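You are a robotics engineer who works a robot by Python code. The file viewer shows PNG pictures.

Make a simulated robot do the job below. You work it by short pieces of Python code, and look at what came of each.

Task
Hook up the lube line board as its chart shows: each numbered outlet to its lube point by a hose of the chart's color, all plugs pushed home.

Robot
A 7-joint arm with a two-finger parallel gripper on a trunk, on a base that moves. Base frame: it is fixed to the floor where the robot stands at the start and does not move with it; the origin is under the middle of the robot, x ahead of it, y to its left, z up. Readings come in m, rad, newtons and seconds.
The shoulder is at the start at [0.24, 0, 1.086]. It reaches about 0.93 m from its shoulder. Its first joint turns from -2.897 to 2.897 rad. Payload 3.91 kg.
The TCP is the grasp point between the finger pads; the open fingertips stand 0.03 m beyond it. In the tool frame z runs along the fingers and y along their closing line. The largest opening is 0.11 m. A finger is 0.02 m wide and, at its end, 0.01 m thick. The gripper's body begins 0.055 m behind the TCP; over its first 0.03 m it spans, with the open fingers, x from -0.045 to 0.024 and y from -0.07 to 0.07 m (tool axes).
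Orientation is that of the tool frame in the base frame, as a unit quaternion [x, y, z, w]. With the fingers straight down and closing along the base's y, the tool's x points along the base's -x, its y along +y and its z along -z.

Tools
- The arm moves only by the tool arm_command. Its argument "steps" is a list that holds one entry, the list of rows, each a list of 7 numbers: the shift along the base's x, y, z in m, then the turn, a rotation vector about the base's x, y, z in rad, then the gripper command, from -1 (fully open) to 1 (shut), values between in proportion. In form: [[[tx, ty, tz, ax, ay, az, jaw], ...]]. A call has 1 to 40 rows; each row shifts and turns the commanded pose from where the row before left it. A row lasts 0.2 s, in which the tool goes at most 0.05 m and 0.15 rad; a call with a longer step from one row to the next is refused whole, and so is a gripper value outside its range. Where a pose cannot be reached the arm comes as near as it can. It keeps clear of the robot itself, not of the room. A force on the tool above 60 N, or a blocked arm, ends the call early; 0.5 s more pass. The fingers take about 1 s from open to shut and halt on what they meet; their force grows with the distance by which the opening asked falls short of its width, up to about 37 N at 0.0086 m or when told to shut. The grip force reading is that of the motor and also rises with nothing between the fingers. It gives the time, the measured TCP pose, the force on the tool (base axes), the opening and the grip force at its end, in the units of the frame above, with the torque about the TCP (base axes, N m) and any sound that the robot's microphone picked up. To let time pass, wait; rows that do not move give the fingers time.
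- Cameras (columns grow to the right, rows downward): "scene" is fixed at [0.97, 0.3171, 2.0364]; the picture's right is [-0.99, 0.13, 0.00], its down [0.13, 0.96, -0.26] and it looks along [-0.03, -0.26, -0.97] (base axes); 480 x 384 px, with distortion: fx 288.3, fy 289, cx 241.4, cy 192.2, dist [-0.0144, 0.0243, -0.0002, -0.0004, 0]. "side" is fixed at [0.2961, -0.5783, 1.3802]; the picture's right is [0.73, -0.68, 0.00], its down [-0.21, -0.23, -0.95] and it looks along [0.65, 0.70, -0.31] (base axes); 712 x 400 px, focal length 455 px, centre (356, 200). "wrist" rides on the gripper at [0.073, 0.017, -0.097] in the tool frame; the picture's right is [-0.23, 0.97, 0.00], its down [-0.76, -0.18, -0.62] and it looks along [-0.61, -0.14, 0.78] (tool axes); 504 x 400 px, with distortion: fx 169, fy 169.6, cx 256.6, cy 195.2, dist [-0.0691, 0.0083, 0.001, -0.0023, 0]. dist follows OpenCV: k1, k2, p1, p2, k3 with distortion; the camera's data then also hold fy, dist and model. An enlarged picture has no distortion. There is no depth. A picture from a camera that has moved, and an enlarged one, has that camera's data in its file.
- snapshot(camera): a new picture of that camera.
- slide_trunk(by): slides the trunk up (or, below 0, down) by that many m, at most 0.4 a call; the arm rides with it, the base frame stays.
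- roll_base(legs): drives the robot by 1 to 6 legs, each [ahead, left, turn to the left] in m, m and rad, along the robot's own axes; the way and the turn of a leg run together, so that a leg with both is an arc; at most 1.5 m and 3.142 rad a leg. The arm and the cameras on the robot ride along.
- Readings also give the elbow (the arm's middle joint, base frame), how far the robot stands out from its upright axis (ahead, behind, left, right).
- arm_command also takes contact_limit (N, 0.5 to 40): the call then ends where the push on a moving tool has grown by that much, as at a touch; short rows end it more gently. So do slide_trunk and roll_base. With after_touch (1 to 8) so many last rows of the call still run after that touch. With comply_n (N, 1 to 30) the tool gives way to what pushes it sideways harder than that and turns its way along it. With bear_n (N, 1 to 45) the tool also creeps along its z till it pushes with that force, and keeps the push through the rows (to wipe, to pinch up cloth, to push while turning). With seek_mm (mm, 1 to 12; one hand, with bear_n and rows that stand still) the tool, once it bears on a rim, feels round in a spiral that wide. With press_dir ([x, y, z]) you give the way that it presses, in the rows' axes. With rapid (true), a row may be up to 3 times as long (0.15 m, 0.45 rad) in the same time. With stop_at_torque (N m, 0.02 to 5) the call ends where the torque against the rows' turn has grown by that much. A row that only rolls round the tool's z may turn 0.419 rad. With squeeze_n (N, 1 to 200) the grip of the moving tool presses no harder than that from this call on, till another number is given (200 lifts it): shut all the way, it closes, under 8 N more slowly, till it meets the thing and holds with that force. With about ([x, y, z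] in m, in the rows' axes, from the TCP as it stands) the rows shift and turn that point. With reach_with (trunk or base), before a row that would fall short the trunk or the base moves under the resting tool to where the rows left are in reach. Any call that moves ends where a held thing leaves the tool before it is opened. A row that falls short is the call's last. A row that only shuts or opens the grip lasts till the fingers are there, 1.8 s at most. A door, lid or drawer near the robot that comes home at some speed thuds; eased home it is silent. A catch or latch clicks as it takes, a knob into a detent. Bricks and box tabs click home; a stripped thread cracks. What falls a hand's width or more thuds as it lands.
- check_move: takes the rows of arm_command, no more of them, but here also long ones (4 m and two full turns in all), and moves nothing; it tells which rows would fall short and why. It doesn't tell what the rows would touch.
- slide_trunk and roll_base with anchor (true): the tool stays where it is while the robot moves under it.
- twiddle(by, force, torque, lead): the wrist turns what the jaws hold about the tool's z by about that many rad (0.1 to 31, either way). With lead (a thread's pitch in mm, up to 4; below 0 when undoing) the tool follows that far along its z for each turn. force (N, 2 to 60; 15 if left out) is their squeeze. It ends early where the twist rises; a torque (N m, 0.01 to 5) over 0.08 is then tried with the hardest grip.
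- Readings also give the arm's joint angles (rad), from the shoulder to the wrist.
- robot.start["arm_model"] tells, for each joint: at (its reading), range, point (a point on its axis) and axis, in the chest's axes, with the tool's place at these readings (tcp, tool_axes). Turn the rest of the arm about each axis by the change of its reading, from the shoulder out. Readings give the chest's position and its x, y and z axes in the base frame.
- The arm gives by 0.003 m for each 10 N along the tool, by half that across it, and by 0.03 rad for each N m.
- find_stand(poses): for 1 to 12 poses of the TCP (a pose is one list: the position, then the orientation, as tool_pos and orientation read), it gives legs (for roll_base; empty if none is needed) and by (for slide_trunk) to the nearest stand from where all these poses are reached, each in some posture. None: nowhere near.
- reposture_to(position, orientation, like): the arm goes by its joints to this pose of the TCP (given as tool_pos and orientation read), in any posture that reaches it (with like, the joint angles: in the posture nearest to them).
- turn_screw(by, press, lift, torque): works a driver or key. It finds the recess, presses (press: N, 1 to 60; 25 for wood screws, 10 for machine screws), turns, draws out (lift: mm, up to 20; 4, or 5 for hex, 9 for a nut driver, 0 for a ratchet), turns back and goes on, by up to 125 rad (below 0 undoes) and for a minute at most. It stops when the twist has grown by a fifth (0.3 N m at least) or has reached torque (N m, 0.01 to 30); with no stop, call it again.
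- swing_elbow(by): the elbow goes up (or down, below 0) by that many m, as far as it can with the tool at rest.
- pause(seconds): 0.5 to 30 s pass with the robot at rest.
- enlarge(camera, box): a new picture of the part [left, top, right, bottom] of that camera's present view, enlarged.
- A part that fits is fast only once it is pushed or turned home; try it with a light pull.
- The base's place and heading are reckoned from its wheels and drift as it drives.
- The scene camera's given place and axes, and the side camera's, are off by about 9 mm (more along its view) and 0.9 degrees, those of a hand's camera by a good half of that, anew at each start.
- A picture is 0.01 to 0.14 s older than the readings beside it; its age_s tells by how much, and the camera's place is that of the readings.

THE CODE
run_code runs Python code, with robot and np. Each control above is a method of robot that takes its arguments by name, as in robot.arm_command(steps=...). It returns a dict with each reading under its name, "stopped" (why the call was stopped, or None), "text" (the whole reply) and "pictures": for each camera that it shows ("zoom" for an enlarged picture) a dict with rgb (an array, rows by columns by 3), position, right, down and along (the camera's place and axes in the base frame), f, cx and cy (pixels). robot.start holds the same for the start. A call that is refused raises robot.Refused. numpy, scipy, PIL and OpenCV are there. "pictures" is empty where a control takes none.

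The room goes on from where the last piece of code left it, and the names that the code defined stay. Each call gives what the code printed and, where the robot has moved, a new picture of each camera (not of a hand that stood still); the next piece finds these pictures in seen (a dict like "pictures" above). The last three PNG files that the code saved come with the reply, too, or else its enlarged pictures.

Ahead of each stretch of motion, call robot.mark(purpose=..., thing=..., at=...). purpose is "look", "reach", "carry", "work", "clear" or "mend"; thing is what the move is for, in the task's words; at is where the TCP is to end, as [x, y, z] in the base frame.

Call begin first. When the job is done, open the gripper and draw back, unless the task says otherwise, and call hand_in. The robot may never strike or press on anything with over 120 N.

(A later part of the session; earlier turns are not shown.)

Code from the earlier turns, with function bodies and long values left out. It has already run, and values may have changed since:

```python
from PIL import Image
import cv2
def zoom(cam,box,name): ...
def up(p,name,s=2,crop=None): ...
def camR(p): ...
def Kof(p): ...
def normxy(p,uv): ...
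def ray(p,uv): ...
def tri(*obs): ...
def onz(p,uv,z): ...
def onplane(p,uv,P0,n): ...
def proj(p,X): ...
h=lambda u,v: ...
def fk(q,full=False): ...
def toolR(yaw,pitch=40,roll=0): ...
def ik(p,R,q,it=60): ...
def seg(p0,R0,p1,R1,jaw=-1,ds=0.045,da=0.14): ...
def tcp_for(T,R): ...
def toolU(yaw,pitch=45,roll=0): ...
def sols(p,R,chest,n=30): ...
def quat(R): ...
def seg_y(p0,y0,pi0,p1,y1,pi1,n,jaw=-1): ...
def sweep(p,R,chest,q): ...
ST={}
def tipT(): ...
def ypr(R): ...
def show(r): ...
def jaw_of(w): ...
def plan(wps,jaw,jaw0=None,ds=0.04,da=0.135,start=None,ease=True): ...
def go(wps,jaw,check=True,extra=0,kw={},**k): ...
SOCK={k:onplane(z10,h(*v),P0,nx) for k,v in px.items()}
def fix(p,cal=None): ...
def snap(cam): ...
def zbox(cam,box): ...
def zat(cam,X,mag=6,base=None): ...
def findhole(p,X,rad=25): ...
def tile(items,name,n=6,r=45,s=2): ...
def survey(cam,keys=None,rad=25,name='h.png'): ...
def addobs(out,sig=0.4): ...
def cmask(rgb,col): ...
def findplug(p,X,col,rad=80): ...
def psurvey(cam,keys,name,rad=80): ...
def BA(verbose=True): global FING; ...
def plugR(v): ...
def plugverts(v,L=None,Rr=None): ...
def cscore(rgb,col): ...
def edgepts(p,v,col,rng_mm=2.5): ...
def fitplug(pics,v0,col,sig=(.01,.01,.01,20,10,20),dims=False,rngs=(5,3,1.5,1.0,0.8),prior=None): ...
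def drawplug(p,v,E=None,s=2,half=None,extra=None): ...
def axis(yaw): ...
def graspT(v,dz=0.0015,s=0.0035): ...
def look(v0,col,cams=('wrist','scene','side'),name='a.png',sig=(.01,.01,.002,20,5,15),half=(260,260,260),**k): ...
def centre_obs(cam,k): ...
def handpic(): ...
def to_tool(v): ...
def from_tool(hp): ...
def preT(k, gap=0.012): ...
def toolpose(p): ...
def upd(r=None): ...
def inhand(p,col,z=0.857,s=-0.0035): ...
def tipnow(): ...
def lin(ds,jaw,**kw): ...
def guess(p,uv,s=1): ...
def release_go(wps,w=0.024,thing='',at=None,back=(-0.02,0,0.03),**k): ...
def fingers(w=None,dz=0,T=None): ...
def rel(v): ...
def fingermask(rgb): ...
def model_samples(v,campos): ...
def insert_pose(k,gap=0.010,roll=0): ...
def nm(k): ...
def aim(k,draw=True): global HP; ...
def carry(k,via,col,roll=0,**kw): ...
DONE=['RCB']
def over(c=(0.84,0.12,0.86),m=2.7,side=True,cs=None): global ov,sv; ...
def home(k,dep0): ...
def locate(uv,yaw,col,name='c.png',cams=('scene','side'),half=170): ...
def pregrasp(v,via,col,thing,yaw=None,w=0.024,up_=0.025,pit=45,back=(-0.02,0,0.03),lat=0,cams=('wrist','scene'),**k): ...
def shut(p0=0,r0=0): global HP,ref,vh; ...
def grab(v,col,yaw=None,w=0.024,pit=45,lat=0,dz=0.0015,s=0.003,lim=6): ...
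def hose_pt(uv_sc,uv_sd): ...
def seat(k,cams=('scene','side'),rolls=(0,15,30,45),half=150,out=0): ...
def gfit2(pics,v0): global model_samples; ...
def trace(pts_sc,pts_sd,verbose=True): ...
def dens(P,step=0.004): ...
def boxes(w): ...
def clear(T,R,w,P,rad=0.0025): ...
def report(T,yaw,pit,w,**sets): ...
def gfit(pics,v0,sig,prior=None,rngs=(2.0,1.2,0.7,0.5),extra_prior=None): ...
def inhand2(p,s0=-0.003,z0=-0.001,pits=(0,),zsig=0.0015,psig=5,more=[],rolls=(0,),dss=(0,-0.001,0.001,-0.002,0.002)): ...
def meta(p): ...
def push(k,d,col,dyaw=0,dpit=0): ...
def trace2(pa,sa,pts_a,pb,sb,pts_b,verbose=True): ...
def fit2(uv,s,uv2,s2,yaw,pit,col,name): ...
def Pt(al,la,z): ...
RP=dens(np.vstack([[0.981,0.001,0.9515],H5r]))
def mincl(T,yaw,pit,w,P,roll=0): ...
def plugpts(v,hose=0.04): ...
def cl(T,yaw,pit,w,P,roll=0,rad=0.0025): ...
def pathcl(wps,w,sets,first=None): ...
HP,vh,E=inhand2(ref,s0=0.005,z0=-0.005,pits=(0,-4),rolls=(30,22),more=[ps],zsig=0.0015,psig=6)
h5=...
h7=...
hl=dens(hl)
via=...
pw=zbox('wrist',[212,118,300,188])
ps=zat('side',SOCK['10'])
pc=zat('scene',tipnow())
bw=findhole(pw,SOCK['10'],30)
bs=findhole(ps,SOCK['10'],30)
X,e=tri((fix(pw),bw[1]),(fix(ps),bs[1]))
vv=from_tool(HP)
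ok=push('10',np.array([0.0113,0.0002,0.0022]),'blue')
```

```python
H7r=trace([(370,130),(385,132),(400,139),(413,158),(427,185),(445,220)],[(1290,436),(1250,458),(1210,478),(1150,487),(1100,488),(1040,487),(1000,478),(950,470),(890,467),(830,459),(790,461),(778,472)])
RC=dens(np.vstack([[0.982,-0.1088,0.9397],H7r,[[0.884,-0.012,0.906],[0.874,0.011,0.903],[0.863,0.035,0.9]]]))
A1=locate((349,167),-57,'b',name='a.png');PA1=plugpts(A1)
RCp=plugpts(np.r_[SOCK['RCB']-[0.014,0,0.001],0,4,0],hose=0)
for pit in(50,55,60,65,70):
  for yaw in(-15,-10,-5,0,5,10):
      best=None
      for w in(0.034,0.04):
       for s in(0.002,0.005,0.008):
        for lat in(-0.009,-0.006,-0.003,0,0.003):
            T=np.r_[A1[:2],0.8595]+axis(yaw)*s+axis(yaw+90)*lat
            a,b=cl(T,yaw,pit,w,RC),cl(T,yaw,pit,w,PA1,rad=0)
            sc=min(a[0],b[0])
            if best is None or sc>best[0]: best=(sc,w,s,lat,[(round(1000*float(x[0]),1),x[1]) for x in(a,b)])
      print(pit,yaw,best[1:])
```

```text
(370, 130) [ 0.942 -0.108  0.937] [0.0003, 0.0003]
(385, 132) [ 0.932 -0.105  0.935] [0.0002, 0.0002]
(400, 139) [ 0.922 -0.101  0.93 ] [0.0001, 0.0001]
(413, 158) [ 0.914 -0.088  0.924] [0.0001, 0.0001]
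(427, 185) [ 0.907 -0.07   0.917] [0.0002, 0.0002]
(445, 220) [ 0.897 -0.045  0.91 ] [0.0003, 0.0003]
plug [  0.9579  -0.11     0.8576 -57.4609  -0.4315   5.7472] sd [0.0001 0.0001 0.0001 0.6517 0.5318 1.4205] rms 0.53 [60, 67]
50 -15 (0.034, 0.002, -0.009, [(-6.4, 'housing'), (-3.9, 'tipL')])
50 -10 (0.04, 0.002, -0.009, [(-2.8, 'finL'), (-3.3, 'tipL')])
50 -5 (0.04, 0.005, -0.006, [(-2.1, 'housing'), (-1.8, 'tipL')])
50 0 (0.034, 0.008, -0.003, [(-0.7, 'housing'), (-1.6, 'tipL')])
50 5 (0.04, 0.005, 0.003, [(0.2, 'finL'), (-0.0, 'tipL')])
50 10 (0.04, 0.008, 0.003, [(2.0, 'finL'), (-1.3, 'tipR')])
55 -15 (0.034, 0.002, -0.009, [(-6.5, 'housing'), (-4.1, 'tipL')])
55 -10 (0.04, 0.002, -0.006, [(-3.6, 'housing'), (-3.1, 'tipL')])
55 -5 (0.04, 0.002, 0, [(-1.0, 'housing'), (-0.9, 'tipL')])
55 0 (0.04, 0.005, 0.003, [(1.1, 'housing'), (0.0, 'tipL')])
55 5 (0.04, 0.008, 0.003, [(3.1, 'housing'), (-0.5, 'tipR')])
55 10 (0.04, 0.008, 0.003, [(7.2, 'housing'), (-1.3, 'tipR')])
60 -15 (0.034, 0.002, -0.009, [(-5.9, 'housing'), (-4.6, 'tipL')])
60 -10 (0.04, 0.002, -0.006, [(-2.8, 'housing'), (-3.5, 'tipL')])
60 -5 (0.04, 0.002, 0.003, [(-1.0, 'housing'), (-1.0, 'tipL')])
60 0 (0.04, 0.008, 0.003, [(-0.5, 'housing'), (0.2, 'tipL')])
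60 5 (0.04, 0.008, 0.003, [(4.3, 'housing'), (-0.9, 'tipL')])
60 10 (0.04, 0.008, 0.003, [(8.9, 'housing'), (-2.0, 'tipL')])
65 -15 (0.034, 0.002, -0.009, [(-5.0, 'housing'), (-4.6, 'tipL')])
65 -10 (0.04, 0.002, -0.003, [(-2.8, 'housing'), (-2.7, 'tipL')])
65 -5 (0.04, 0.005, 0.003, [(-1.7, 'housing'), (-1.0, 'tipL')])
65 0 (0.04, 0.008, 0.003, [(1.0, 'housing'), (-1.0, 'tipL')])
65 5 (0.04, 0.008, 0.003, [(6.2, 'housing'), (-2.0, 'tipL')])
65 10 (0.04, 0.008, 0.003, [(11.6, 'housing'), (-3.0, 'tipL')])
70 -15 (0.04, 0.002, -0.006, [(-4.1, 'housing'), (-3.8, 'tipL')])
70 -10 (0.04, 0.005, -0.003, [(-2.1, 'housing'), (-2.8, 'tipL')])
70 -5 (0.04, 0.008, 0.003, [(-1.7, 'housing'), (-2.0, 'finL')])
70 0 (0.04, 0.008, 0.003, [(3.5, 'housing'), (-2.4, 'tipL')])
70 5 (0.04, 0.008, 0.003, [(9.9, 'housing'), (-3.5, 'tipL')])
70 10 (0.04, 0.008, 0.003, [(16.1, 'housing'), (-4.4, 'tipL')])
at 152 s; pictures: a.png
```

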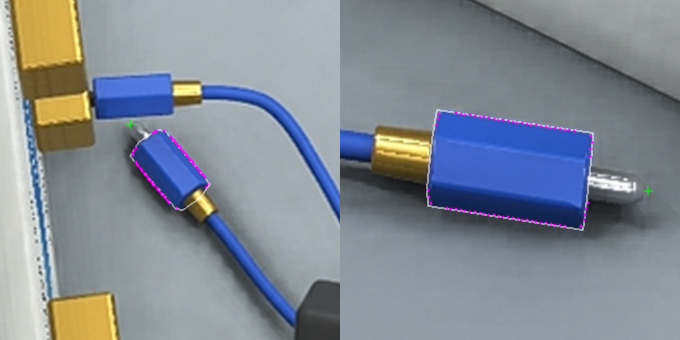

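```python
yawA,pitA=1,55
TA=np.r_[A1[:2],0.8595]+axis(yawA)*0.005+axis(yawA+90)*0.002
zA=toolU(yawA,pitA)[:,2];back=-ST['R'][:,2]*0.035
wps=[([0.90,0.05,0.985],0,48,28),([0.85,-0.05,0.975],0,52,12),(TA-zA*0.125+[0,-0.014,-0.012],yawA,pitA,0),(TA-zA*0.07+[0,-0.01,-0.012],yawA,pitA,0),(TA-zA*0.03+[0,-0.003,-0.001],yawA,pitA,0)]
pathcl(wps,0.024,dict(RC=RC,RP=RP,h5=h5,h7=h7,hl=hl),first=back)
print(cl(wps[-1][0],yawA,pitA,0.04,RC),cl(TA,yawA,pitA,0.04,RC))
r=release_go(wps,0.023,'second blue plug of hose 10',at=tcp_for(TA,toolU(yawA,pitA)),back=back)
if r:
    A1,_=look(A1,'b',cams=('wrist','side'),name='c.png',sig=(.004,.004,.0007,8,3,12),rngs=(2,1.5,1,.8))
    over((0.88,0.0,0.88),3.2)
```

```text
RC 9.6 finL [ 0.938 -0.111  0.876  1.    55.     0.   ]
RP 20.1 housing [ 0.963  0.12   0.916  2.035 47.232 35.089]
h5 10.4 bulge [ 0.963  0.12   0.916  2.035 47.232 35.089]
h7 21.9 bulge [ 0.963  0.12   0.916  2.035 47.232 35.089]
hl 15.1 bulge [ 0.963  0.12   0.916  2.035 47.232 35.089]
(np.float64(0.005903921772738975), 'finL') (np.float64(0.002018343102078438), 'housing')
opened 0.0226
t 155.5 stop None | T [ 0.9387 -0.1098  0.8751] ypr [ 0.8 54.6  0.1] F [-0.4, 0.5, 0.1] M [0.0, -0.01, 0.02] w 0.0226 gf 0.1
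   q [-0.532, 1.59, 1.808, 1.981, 2.627, 1.358, -1.696] elbow [0.6704, 0.2306, 1.0952] chest [0.2427, 0.0766, 1.0966] []
plug [  0.9586  -0.1089   0.8566 -59.9089   3.345    2.1972] sd [0.0001 0.     0.0002 0.4056 0.6625 0.3454] rms 0.55 [63, 16]
at 155 s; pictures: scene, wrist, side, c.png, a.png, b.png
```

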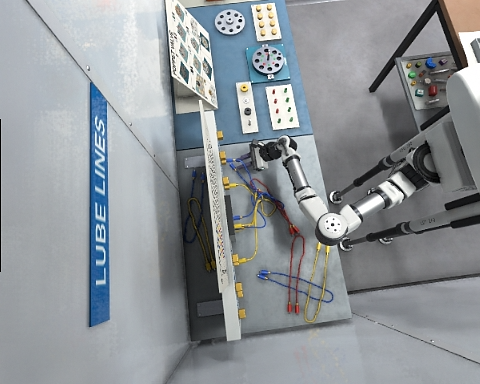

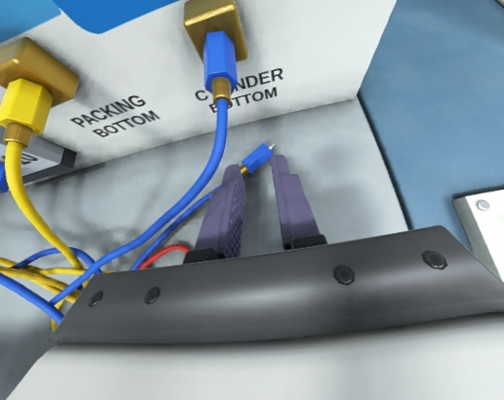

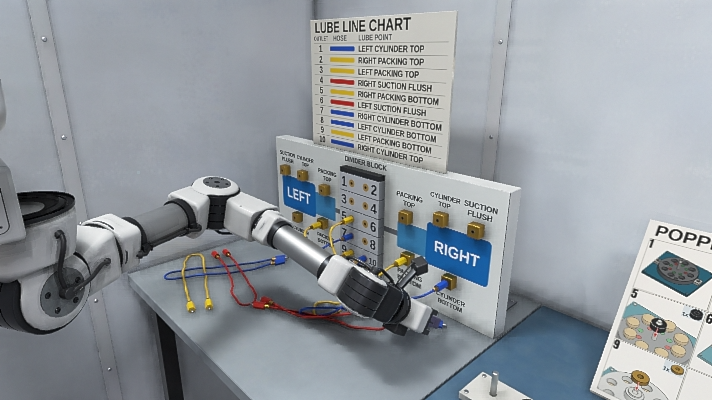

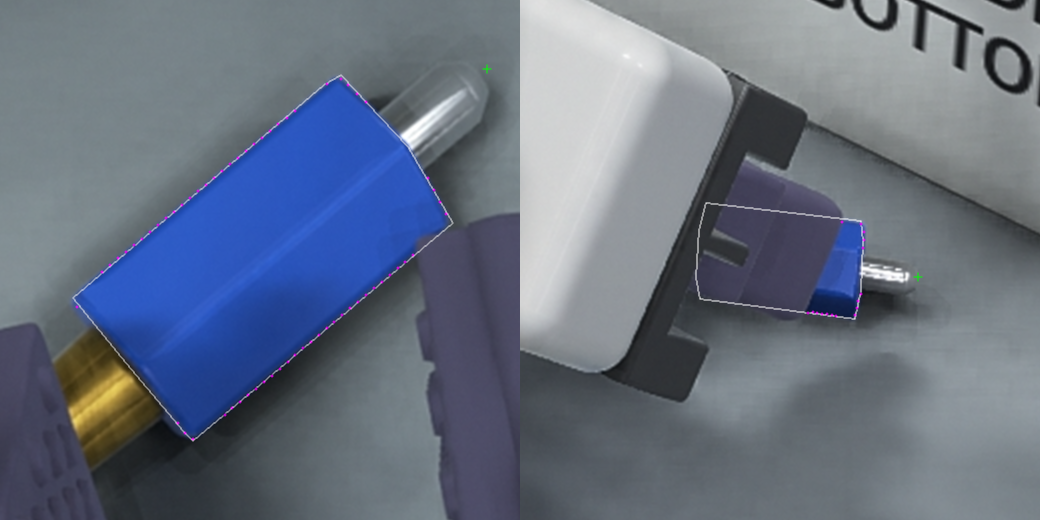

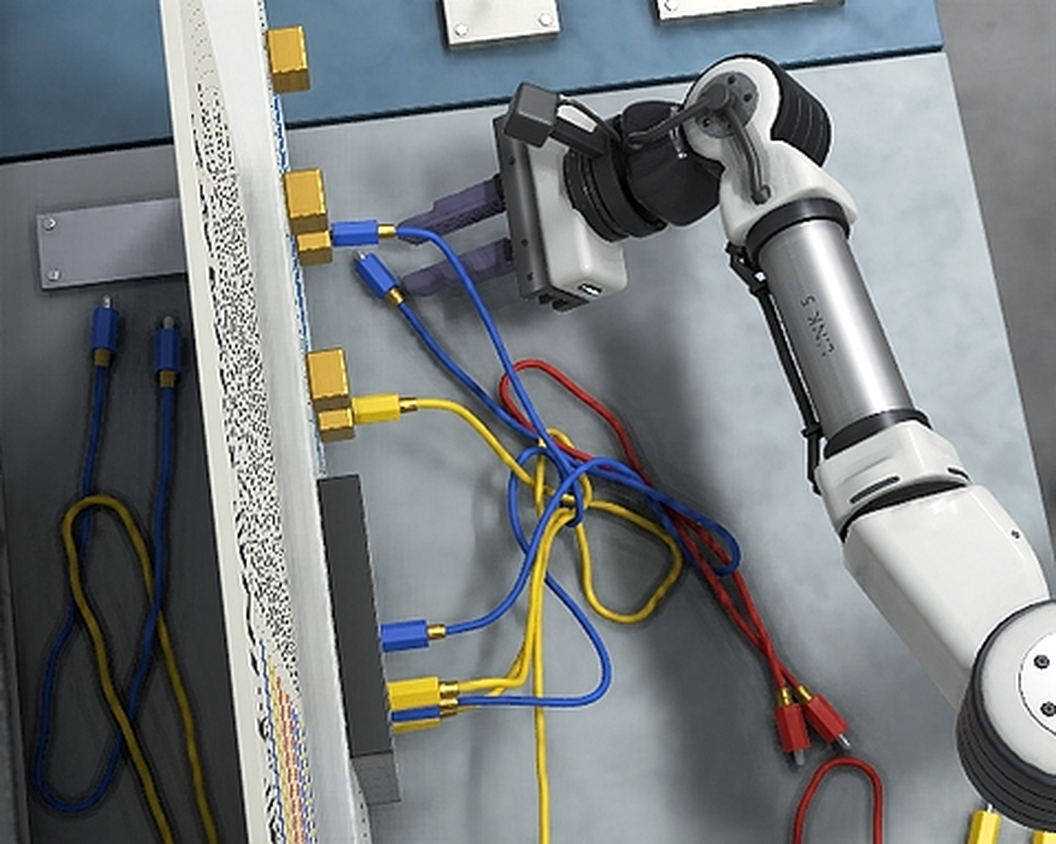

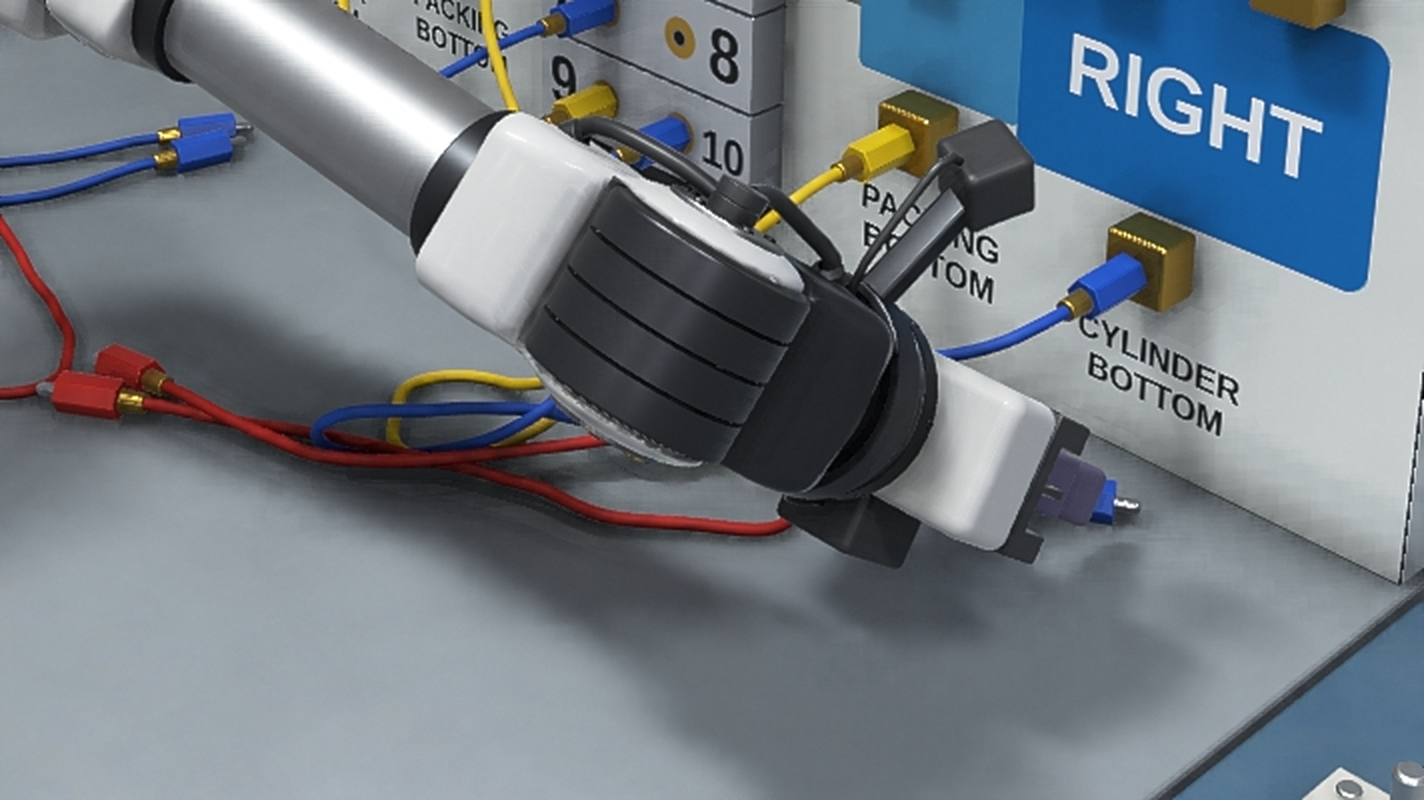

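```python
A1[2]=0.8573;A1[4]=0;PA1=plugpts(A1)
for yaw in(-4,0):
 for s in(-0.002,0,0.002):
  for lat,w in((0.006,0.048),(0.008,0.052),(0.009,0.056)):
    T=np.r_[A1[:2],0.859]+axis(yaw)*s+axis(yaw+90)*lat
    c=clear(T,toolU(yaw,55),w,PA1,0)
    print(yaw,s,lat,w,'RC',[round(1000*float(cl(T,yaw,55,w,RC)[0]),1),cl(T,yaw,55,w,RC)[1]],'L',round(1000*c['tipL'],1),'R',round(1000*c['tipR'],1))
```

```text
-4 -0.002 0.006 0.048 RC [0.0, 'finL'] L -0.4 R 4.3
-4 -0.002 0.008 0.052 RC [-1.6, 'finL'] L 0.7 R 4.3
-4 -0.002 0.009 0.056 RC [-3.4, 'finL'] L 1.6 R 5.0
-4 0 0.006 0.048 RC [-1.0, 'finL'] L 0.2 R 3.2
-4 0 0.008 0.052 RC [-2.8, 'finL'] L 1.6 R 3.2
-4 0 0.009 0.056 RC [-3.7, 'finL'] L 2.7 R 4.1
-4 0.002 0.006 0.048 RC [-2.1, 'finL'] L 1.3 R 2.8
-4 0.002 0.008 0.052 RC [-3.9, 'finL'] L 2.7 R 2.8
-4 0.002 0.009 0.056 RC [-3.9, 'finL'] L 3.8 R 3.8
0 -0.002 0.006 0.048 RC [2.7, 'finL'] L -1.6 R 3.7
0 -0.002 0.008 0.052 RC [1.2, 'finL'] L -0.7 R 3.7
0 -0.002 0.009 0.056 RC [0.3, 'finL'] L 0.1 R 4.5
0 0 0.006 0.048 RC [1.8, 'finL'] L -1.1 R 2.9
0 0 0.008 0.052 RC [0.4, 'finL'] L 0.1 R 2.9
0 0 0.009 0.056 RC [-0.8, 'finL'] L 0.9 R 3.8
0 0.002 0.006 0.048 RC [1.0, 'finL'] L 0.1 R 2.7
0 0.002 0.008 0.052 RC [-0.3, 'finL'] L 1.2 R 2.7
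0 0.002 0.009 0.056 RC [-2.0, 'finL'] L 1.9 R 3.7
at 155 s; pictures: none, as the robot has not moved
```

```python
yawA=1
TA=np.r_[A1[:2],0.8585]+axis(yawA)*-0.0005+axis(yawA+90)*0.0055
T0=tipT();mid=TA+[-0.005,-0.001,0.0085]
r1=plan([(mid,yawA,55),(TA,yawA,55)],jaw_of(0.05),ds=0.007)
print(len(r1),[ (round(1000*float(cl(T,1,55,0.05,RC)[0]),1),round(1000*float(cl(T,1,55,0.05,PA1,rad=0)[0]),1)) for T in(T0,(T0+mid)/2,mid,(mid+TA)/2,TA)])
r=upd(robot.arm_command(steps=[r1],contact_limit=4));show(r);print(tipT()-TA)
up(zbox('wrist',[186,105,326,217]),'a.png',2)
```

```text
5 [(3.1, 8.6), (1.7, 2.9), (-0.5, 1.4), (1.5, -0.0), (3.0, -1.5)]
t 157.0 stop None | T [ 0.9572 -0.1049  0.8586] ypr [ 1.4 55.  -0.1] F [-0.3, -0.6, 0.0] M [0.02, 0.01, 0.0] w 0.0499 gf 0.1
   q [-0.525, 1.56, 1.833, 1.916, 2.665, 1.312, -1.689] elbow [0.6709, 0.2306, 1.0859] chest [0.2428, 0.0766, 1.0966] []
[-0.0008 -0.0014  0.0001]
at 157 s; pictures: scene, wrist, side, a.png
```

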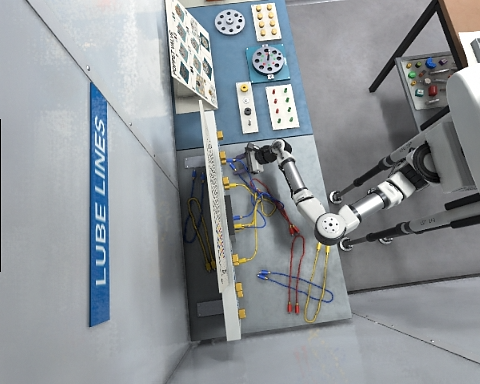

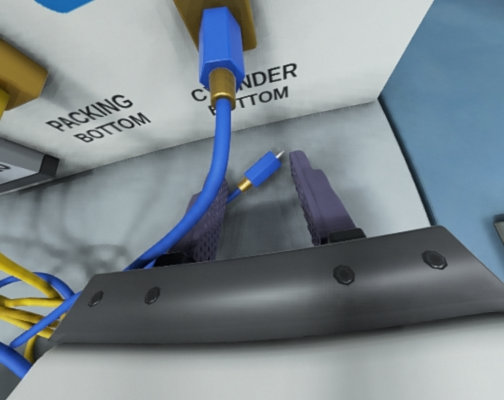

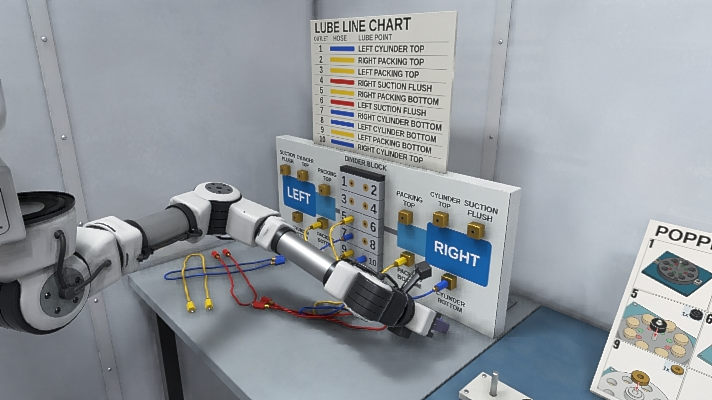

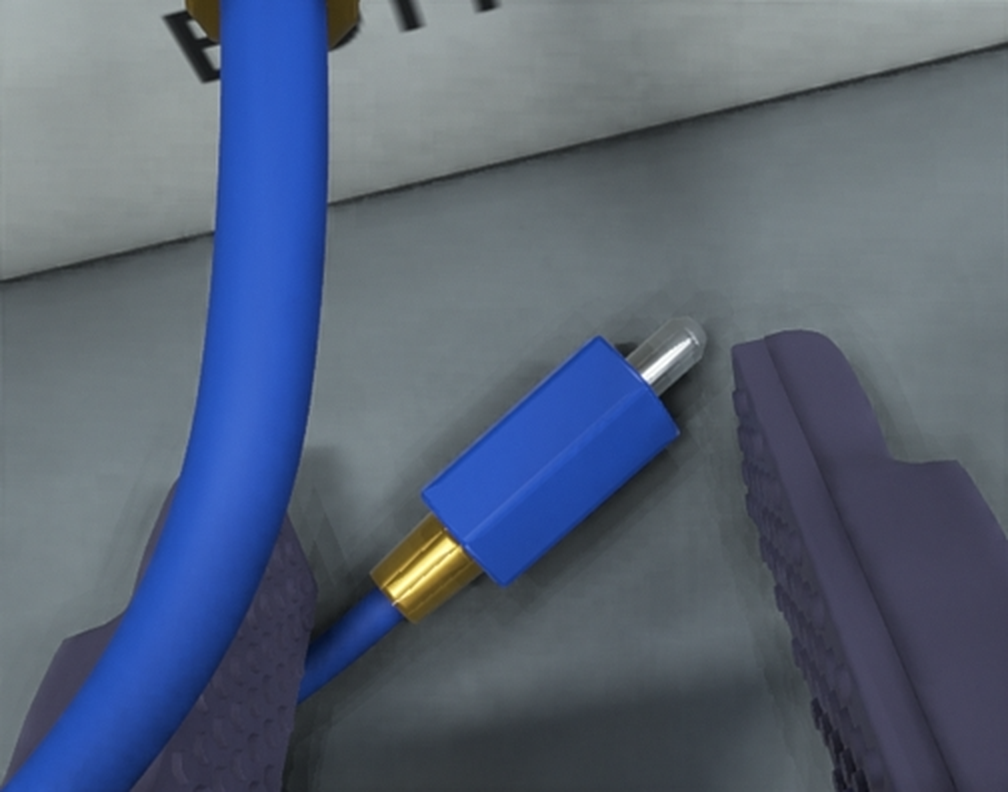

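```python
rows=[[-0.001,0,0,0,0,0,jaw_of(0.042)],[-0.001,0,0,0,0,0,jaw_of(0.034)],[-0.0005,0,0,0,0,0,jaw_of(0.026)],[0,0,0,0,0,0,1.0]]
r=upd(robot.arm_command(steps=[rows],squeeze_n=12));show(r)
up(zbox('wrist',[196,110,316,206]),'a.png',2)
```

```text
t 160.6 stop None | T [ 0.9568 -0.1045  0.8602] ypr [ 1.3 55.   0.2] F [0.3, 1.0, 2.3] M [0.0, -0.06, -0.03] w 0.0071 gf 26.7
   q [-0.527, 1.562, 1.829, 1.922, 2.662, 1.318, -1.686] elbow [0.6719, 0.2298, 1.0843] chest [0.2426, 0.0766, 1.0967] []
at 161 s; pictures: scene, wrist, side, a.png
```

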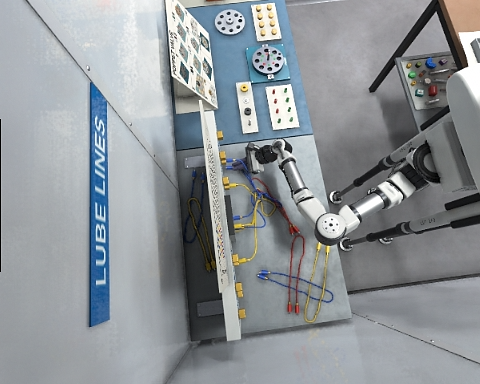

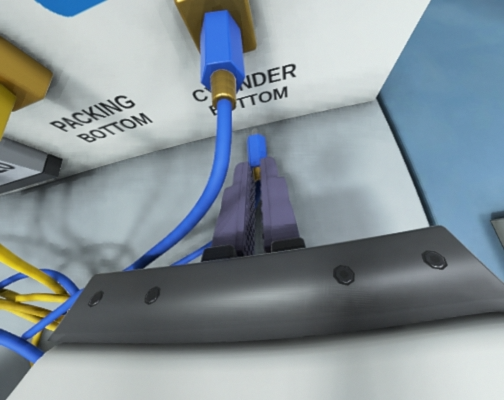

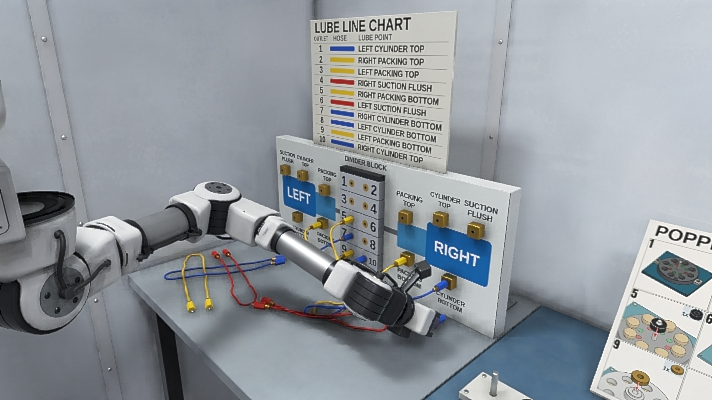

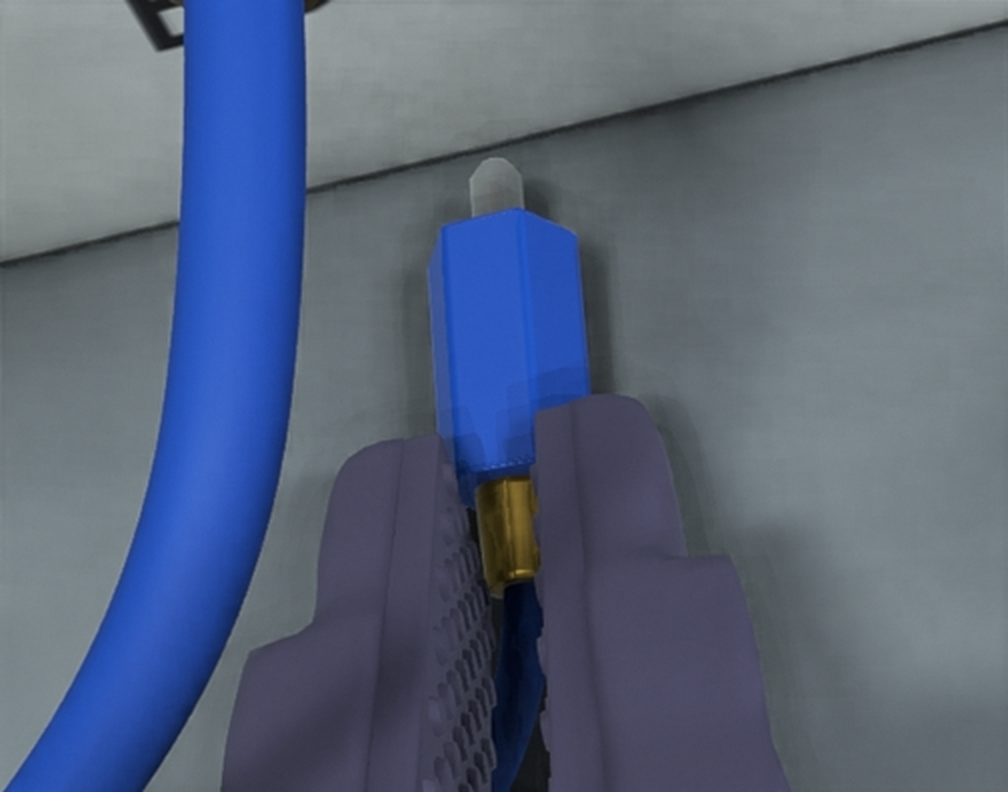

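```python
ref=zbox('wrist',[216,122,306,194]);ps=zat('side',tipT()+[0.02,0,0]);pc=zat('scene',tipT())
HP,vh,E=inhand2(ref,s0=0.014,z0=-0.003,pits=(0,),rolls=(0,-10,10,20),more=[],zsig=0.0008,psig=3,dss=(0,-0.002,0.002,0.004,-0.004))
A=drawplug(ref,vh,E[0])[:,150:800]
Image.fromarray(np.hstack([A,cv2.copyMakeBorder(drawplug(ps,vh,s=3,half=260),0,A.shape[0]-520,0,0,0),cv2.copyMakeBorder(drawplug(pc,vh,s=4,half=260),0,A.shape[0]-520,0,0,0)])).save('c.png');print(vh)
```

```text
in hand c [18.7  0.1 -3.2] tip [41.7  0.1 -2.1] ypr [-0.   2.8  6.6] med 0.44 61
in hand c [16.   0.2 -2.7] tip [39.   0.2 -2.6] ypr [ 0.1  0.3 13.7] med 0.34 59
[ 0.9755 -0.104   0.857   1.2262  2.7828  6.565 ]
at 161 s; pictures: c.png
```

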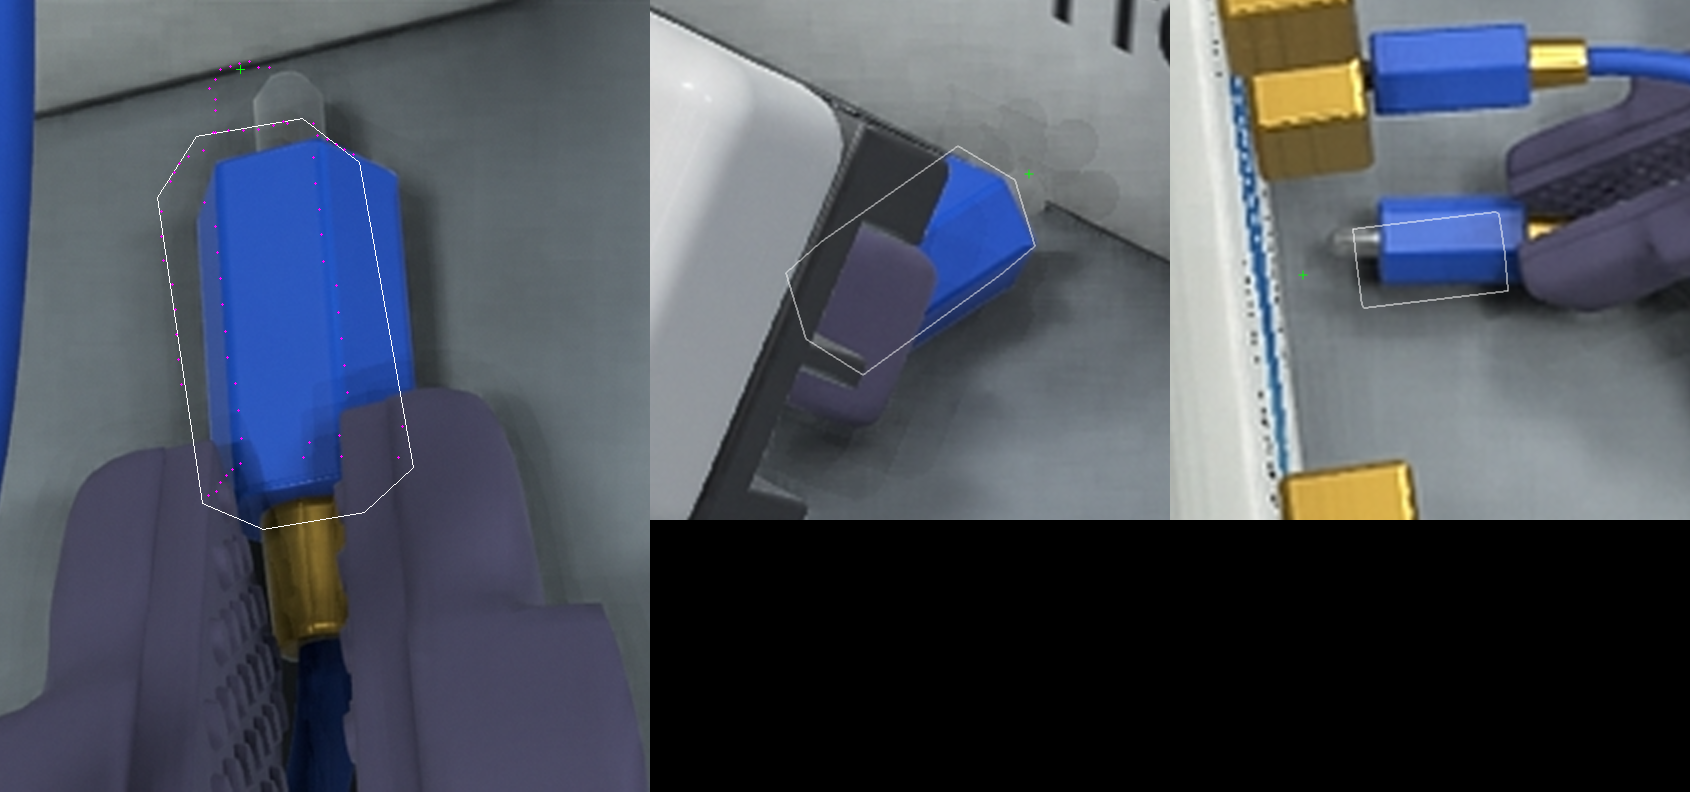

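```python
def freefit(v0,pics,rolls=(0,10,20,30,-10,-20),dy=(0,),name='c.png'):
    global HP
    res=[]
    for ro in rolls:
      for yy in dy:
        v=v0.copy();v[5]=ro;v[3]+=yy
        res.append(gfit(pics,v,(.004,.004,.003,6,6,15),rngs=(1.5,1.0,0.7,0.5)))
    v,E,med,n=max(res,key=lambda o:o[3]-15*o[2]);tp,tR=ST['p'],ST['R'];hp=(tR.T@(v[:3]-tp),tR.T@plugR(v))
    print('fit',v.round(4),'rel',(rel(v)*1000).round(1),'med',round(med,2),n)
    A=drawplug(pics[0],v,E[0])[:,150:800];L=[A]
    for p,e in zip(pics[1:],E[1:]):
        B=drawplug(p,v,e,s=3 if p['cam']=='side' else 4,half=260);L.append(cv2.copyMakeBorder(B,0,A.shape[0]-B.shape[0],0,0,0))
    Image.fromarray(np.hstack(L)).save(name);return hp,v
HP,vh=freefit(np.array([0.9728,-0.1068,0.8575,-6,0,10]),[ref,ps,pc])
```

```text
fit [ 0.9717 -0.1059  0.859  -3.679   4.0503 -7.5776] rel [14.9 -1.7 -1.1] med 0.42 227
at 161 s; pictures: c.png
```

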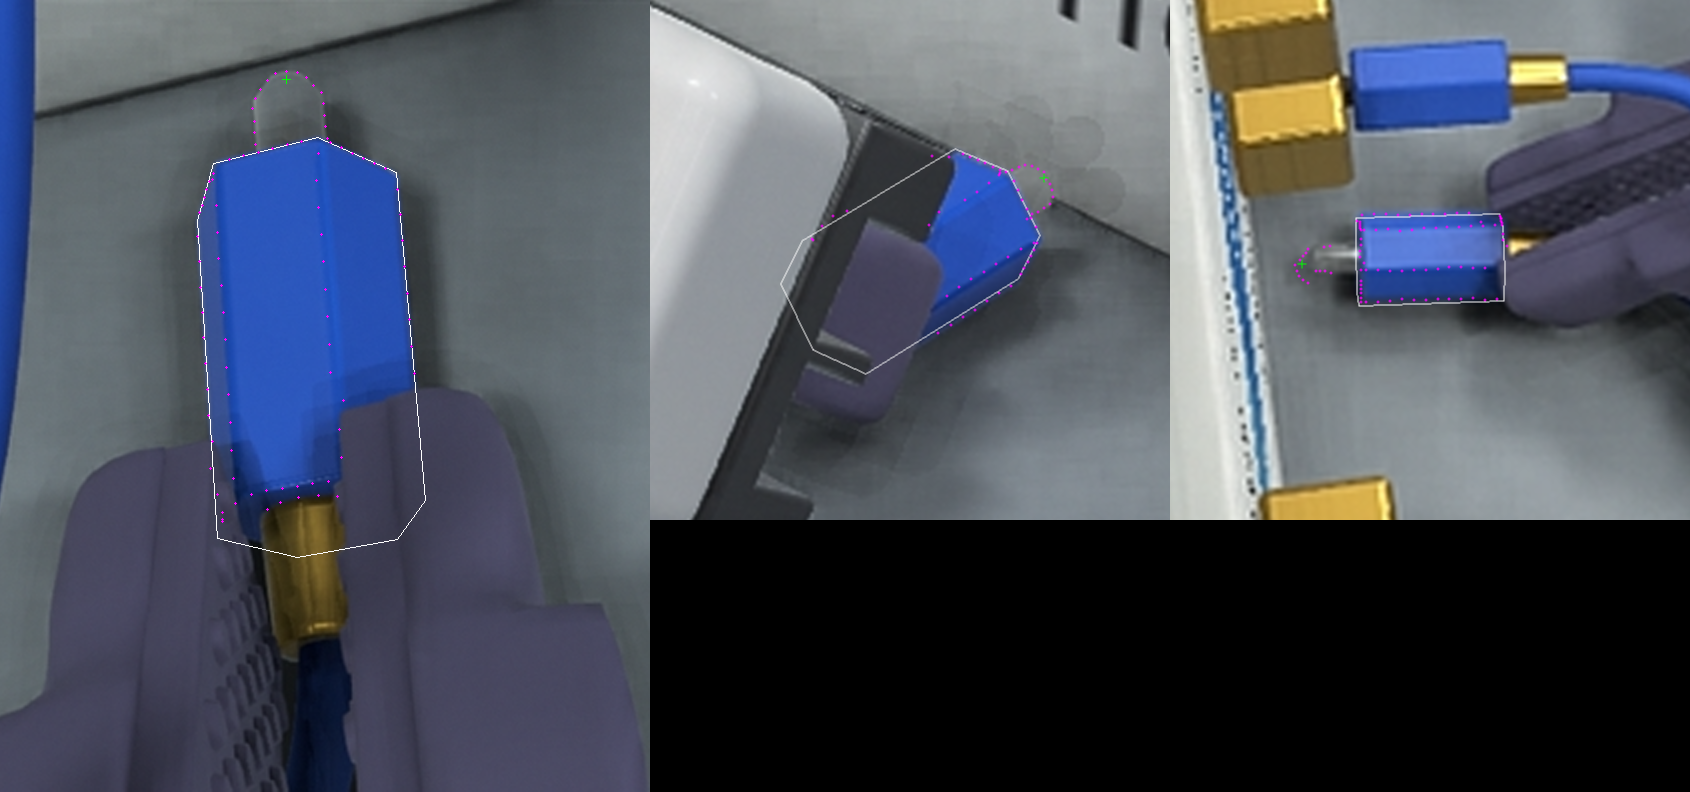

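```python
ip=insert_pose('RCT');print(ip)
via=[([0.915,-0.112,0.866],1,55),([0.862,-0.118,0.885],2,54),([0.842,-0.11,0.945],3,53),([0.865,-0.095,1.015],4,52)]
rows=plan(via+[ip],1.0,ds=0.03);print(robot.check_move(steps=[rows])['text'])
pathcl(via,0.008,dict(RC=RC))
robot.mark(purpose='carry',thing='blue hose plug to RIGHT CYLINDER TOP',at=list(tcp_for(ip[0],toolU(*ip[1:]))))
r=go(via,1.0,ds=0.03,kw=dict(squeeze_n=200))
over((0.88,0.0,0.92),3.2);up(zbox('wrist',[196,110,316,206]),'c.png',1.2)
```

```text
(array([ 0.9346, -0.0784,  1.0677]), np.float64(5.429738263547779), np.float64(50.849792988067314), 0)
every row is in reach
RC 7.1 housing [ 0.957 -0.105  0.86   1.253 54.956  0.22 ]
t 162.8 stop None | T [ 0.8631 -0.0946  1.0178] ypr [ 3.9 52.2 -0.4] F [0.2, 0.1, -1.0] M [0.0, -0.02, -0.03] w 0.0069 gf 26.3
   q [-0.62, 1.733, 1.445, 2.204, 2.274, 1.641, -1.625] elbow [0.6515, 0.2555, 1.1521] chest [0.2418, 0.0771, 1.0903] []
at 163 s; pictures: scene, wrist, side, a.png, b.png, c.png
```

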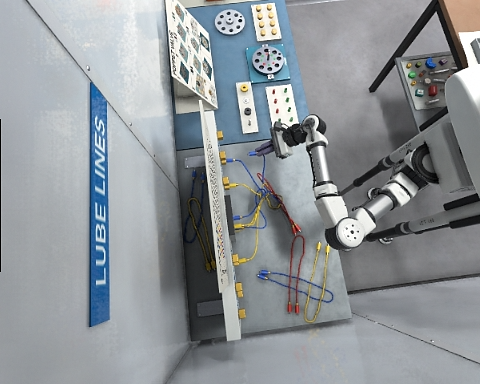

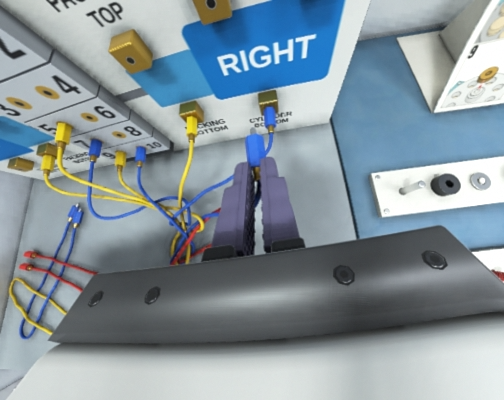

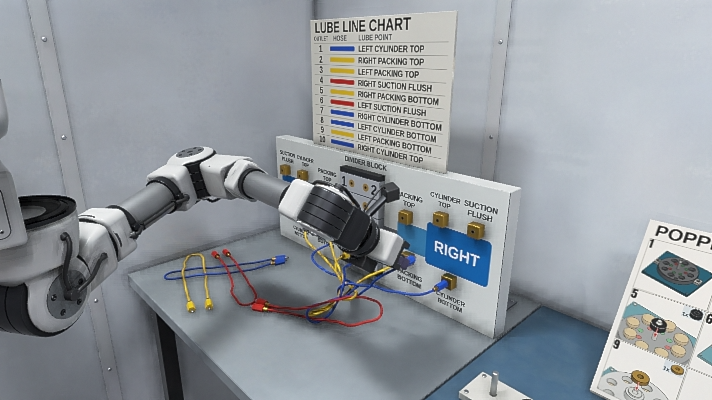

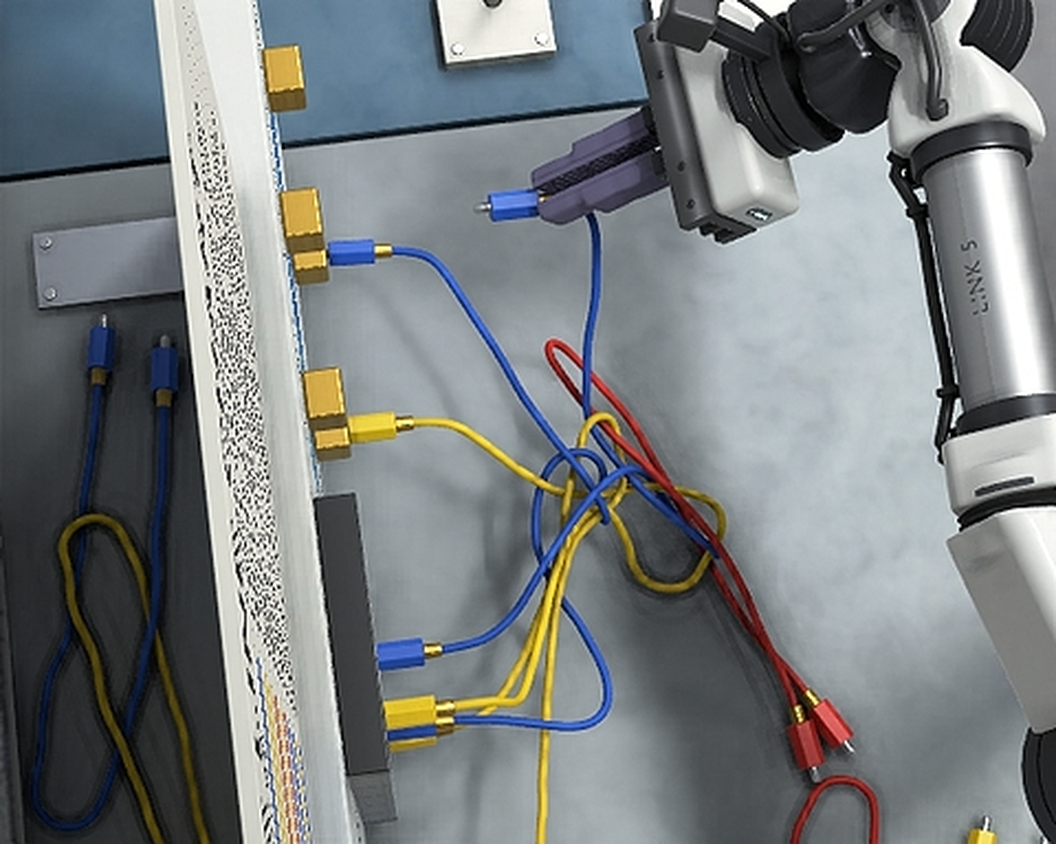

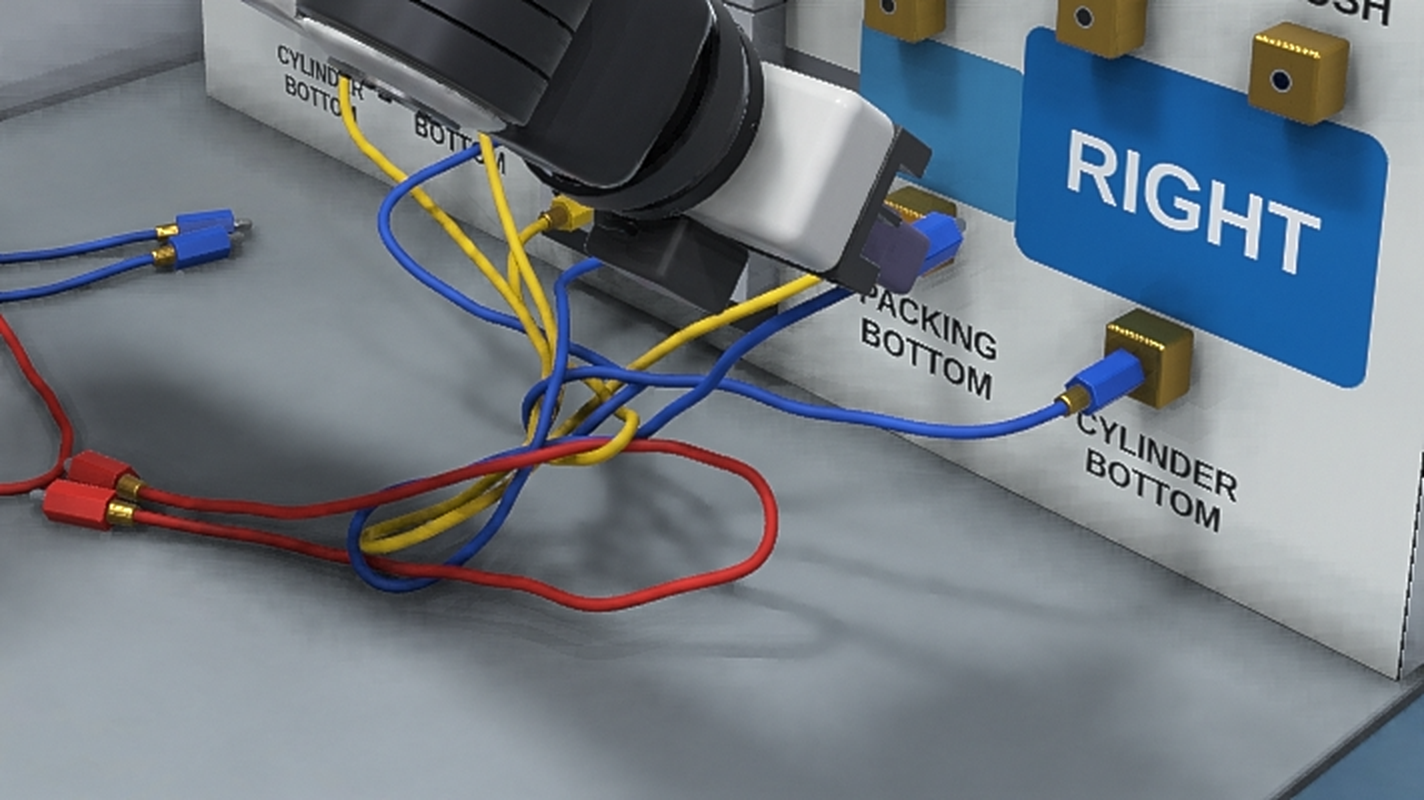

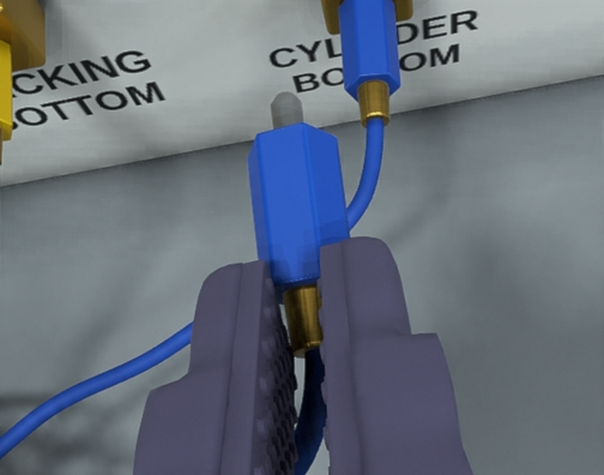

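```python
def pics3(cams=('side','scene')):
    c=from_tool(HP)[:3];return [zbox('wrist',[212,118,302,190])]+[zat(cm,c) for cm in cams]
v0=from_tool(HP);HP,vh=freefit(v0,pics3(),rolls=(-8,0,8,16),dy=(0,4),name='a.png')
d=carry('RCT',[],'blue',ds=0.025)
HP,vh=freefit(from_tool(HP),pics3(),rolls=(vh[5],),dy=(0,-3),name='b.png');d=aim('RCT')
```

```text
fit [ 0.8785 -0.0945  1.016   1.5456  3.688  -6.5483] rel [15.4 -0.9 -1.9] med 0.41 205
t 164.1 stop None | T [ 0.9327 -0.081   1.0638] ypr [ 2.7 48.5 -0. ] F [-0.3, 0.7, -1.1] M [0.03, 0.01, -0.02] w 0.0069 gf 26.4
   q [-0.614, 1.765, 1.36, 1.944, 2.143, 1.532, -1.372] elbow [0.6529, 0.2538, 1.1688] chest [0.2416, 0.0772, 1.0904] []
hole not found
hole-tip mm [11.4  2.7  4.6] by map [11.4  2.7  4.6] plug ypr [ 0.3 -0.  -6.4]
fit [ 0.9477 -0.0813  1.0614  0.5032 -0.3245 -4.8377] rel [15.  -1.  -2.4] med 0.64 186
hole not found
hole-tip mm [11.6  2.7  4.2] by map [11.6  2.7  4.2] plug ypr [ 0.5 -0.3 -4.8]
at 164 s; pictures: scene, wrist, side, a.png, b.png, aim.png
```

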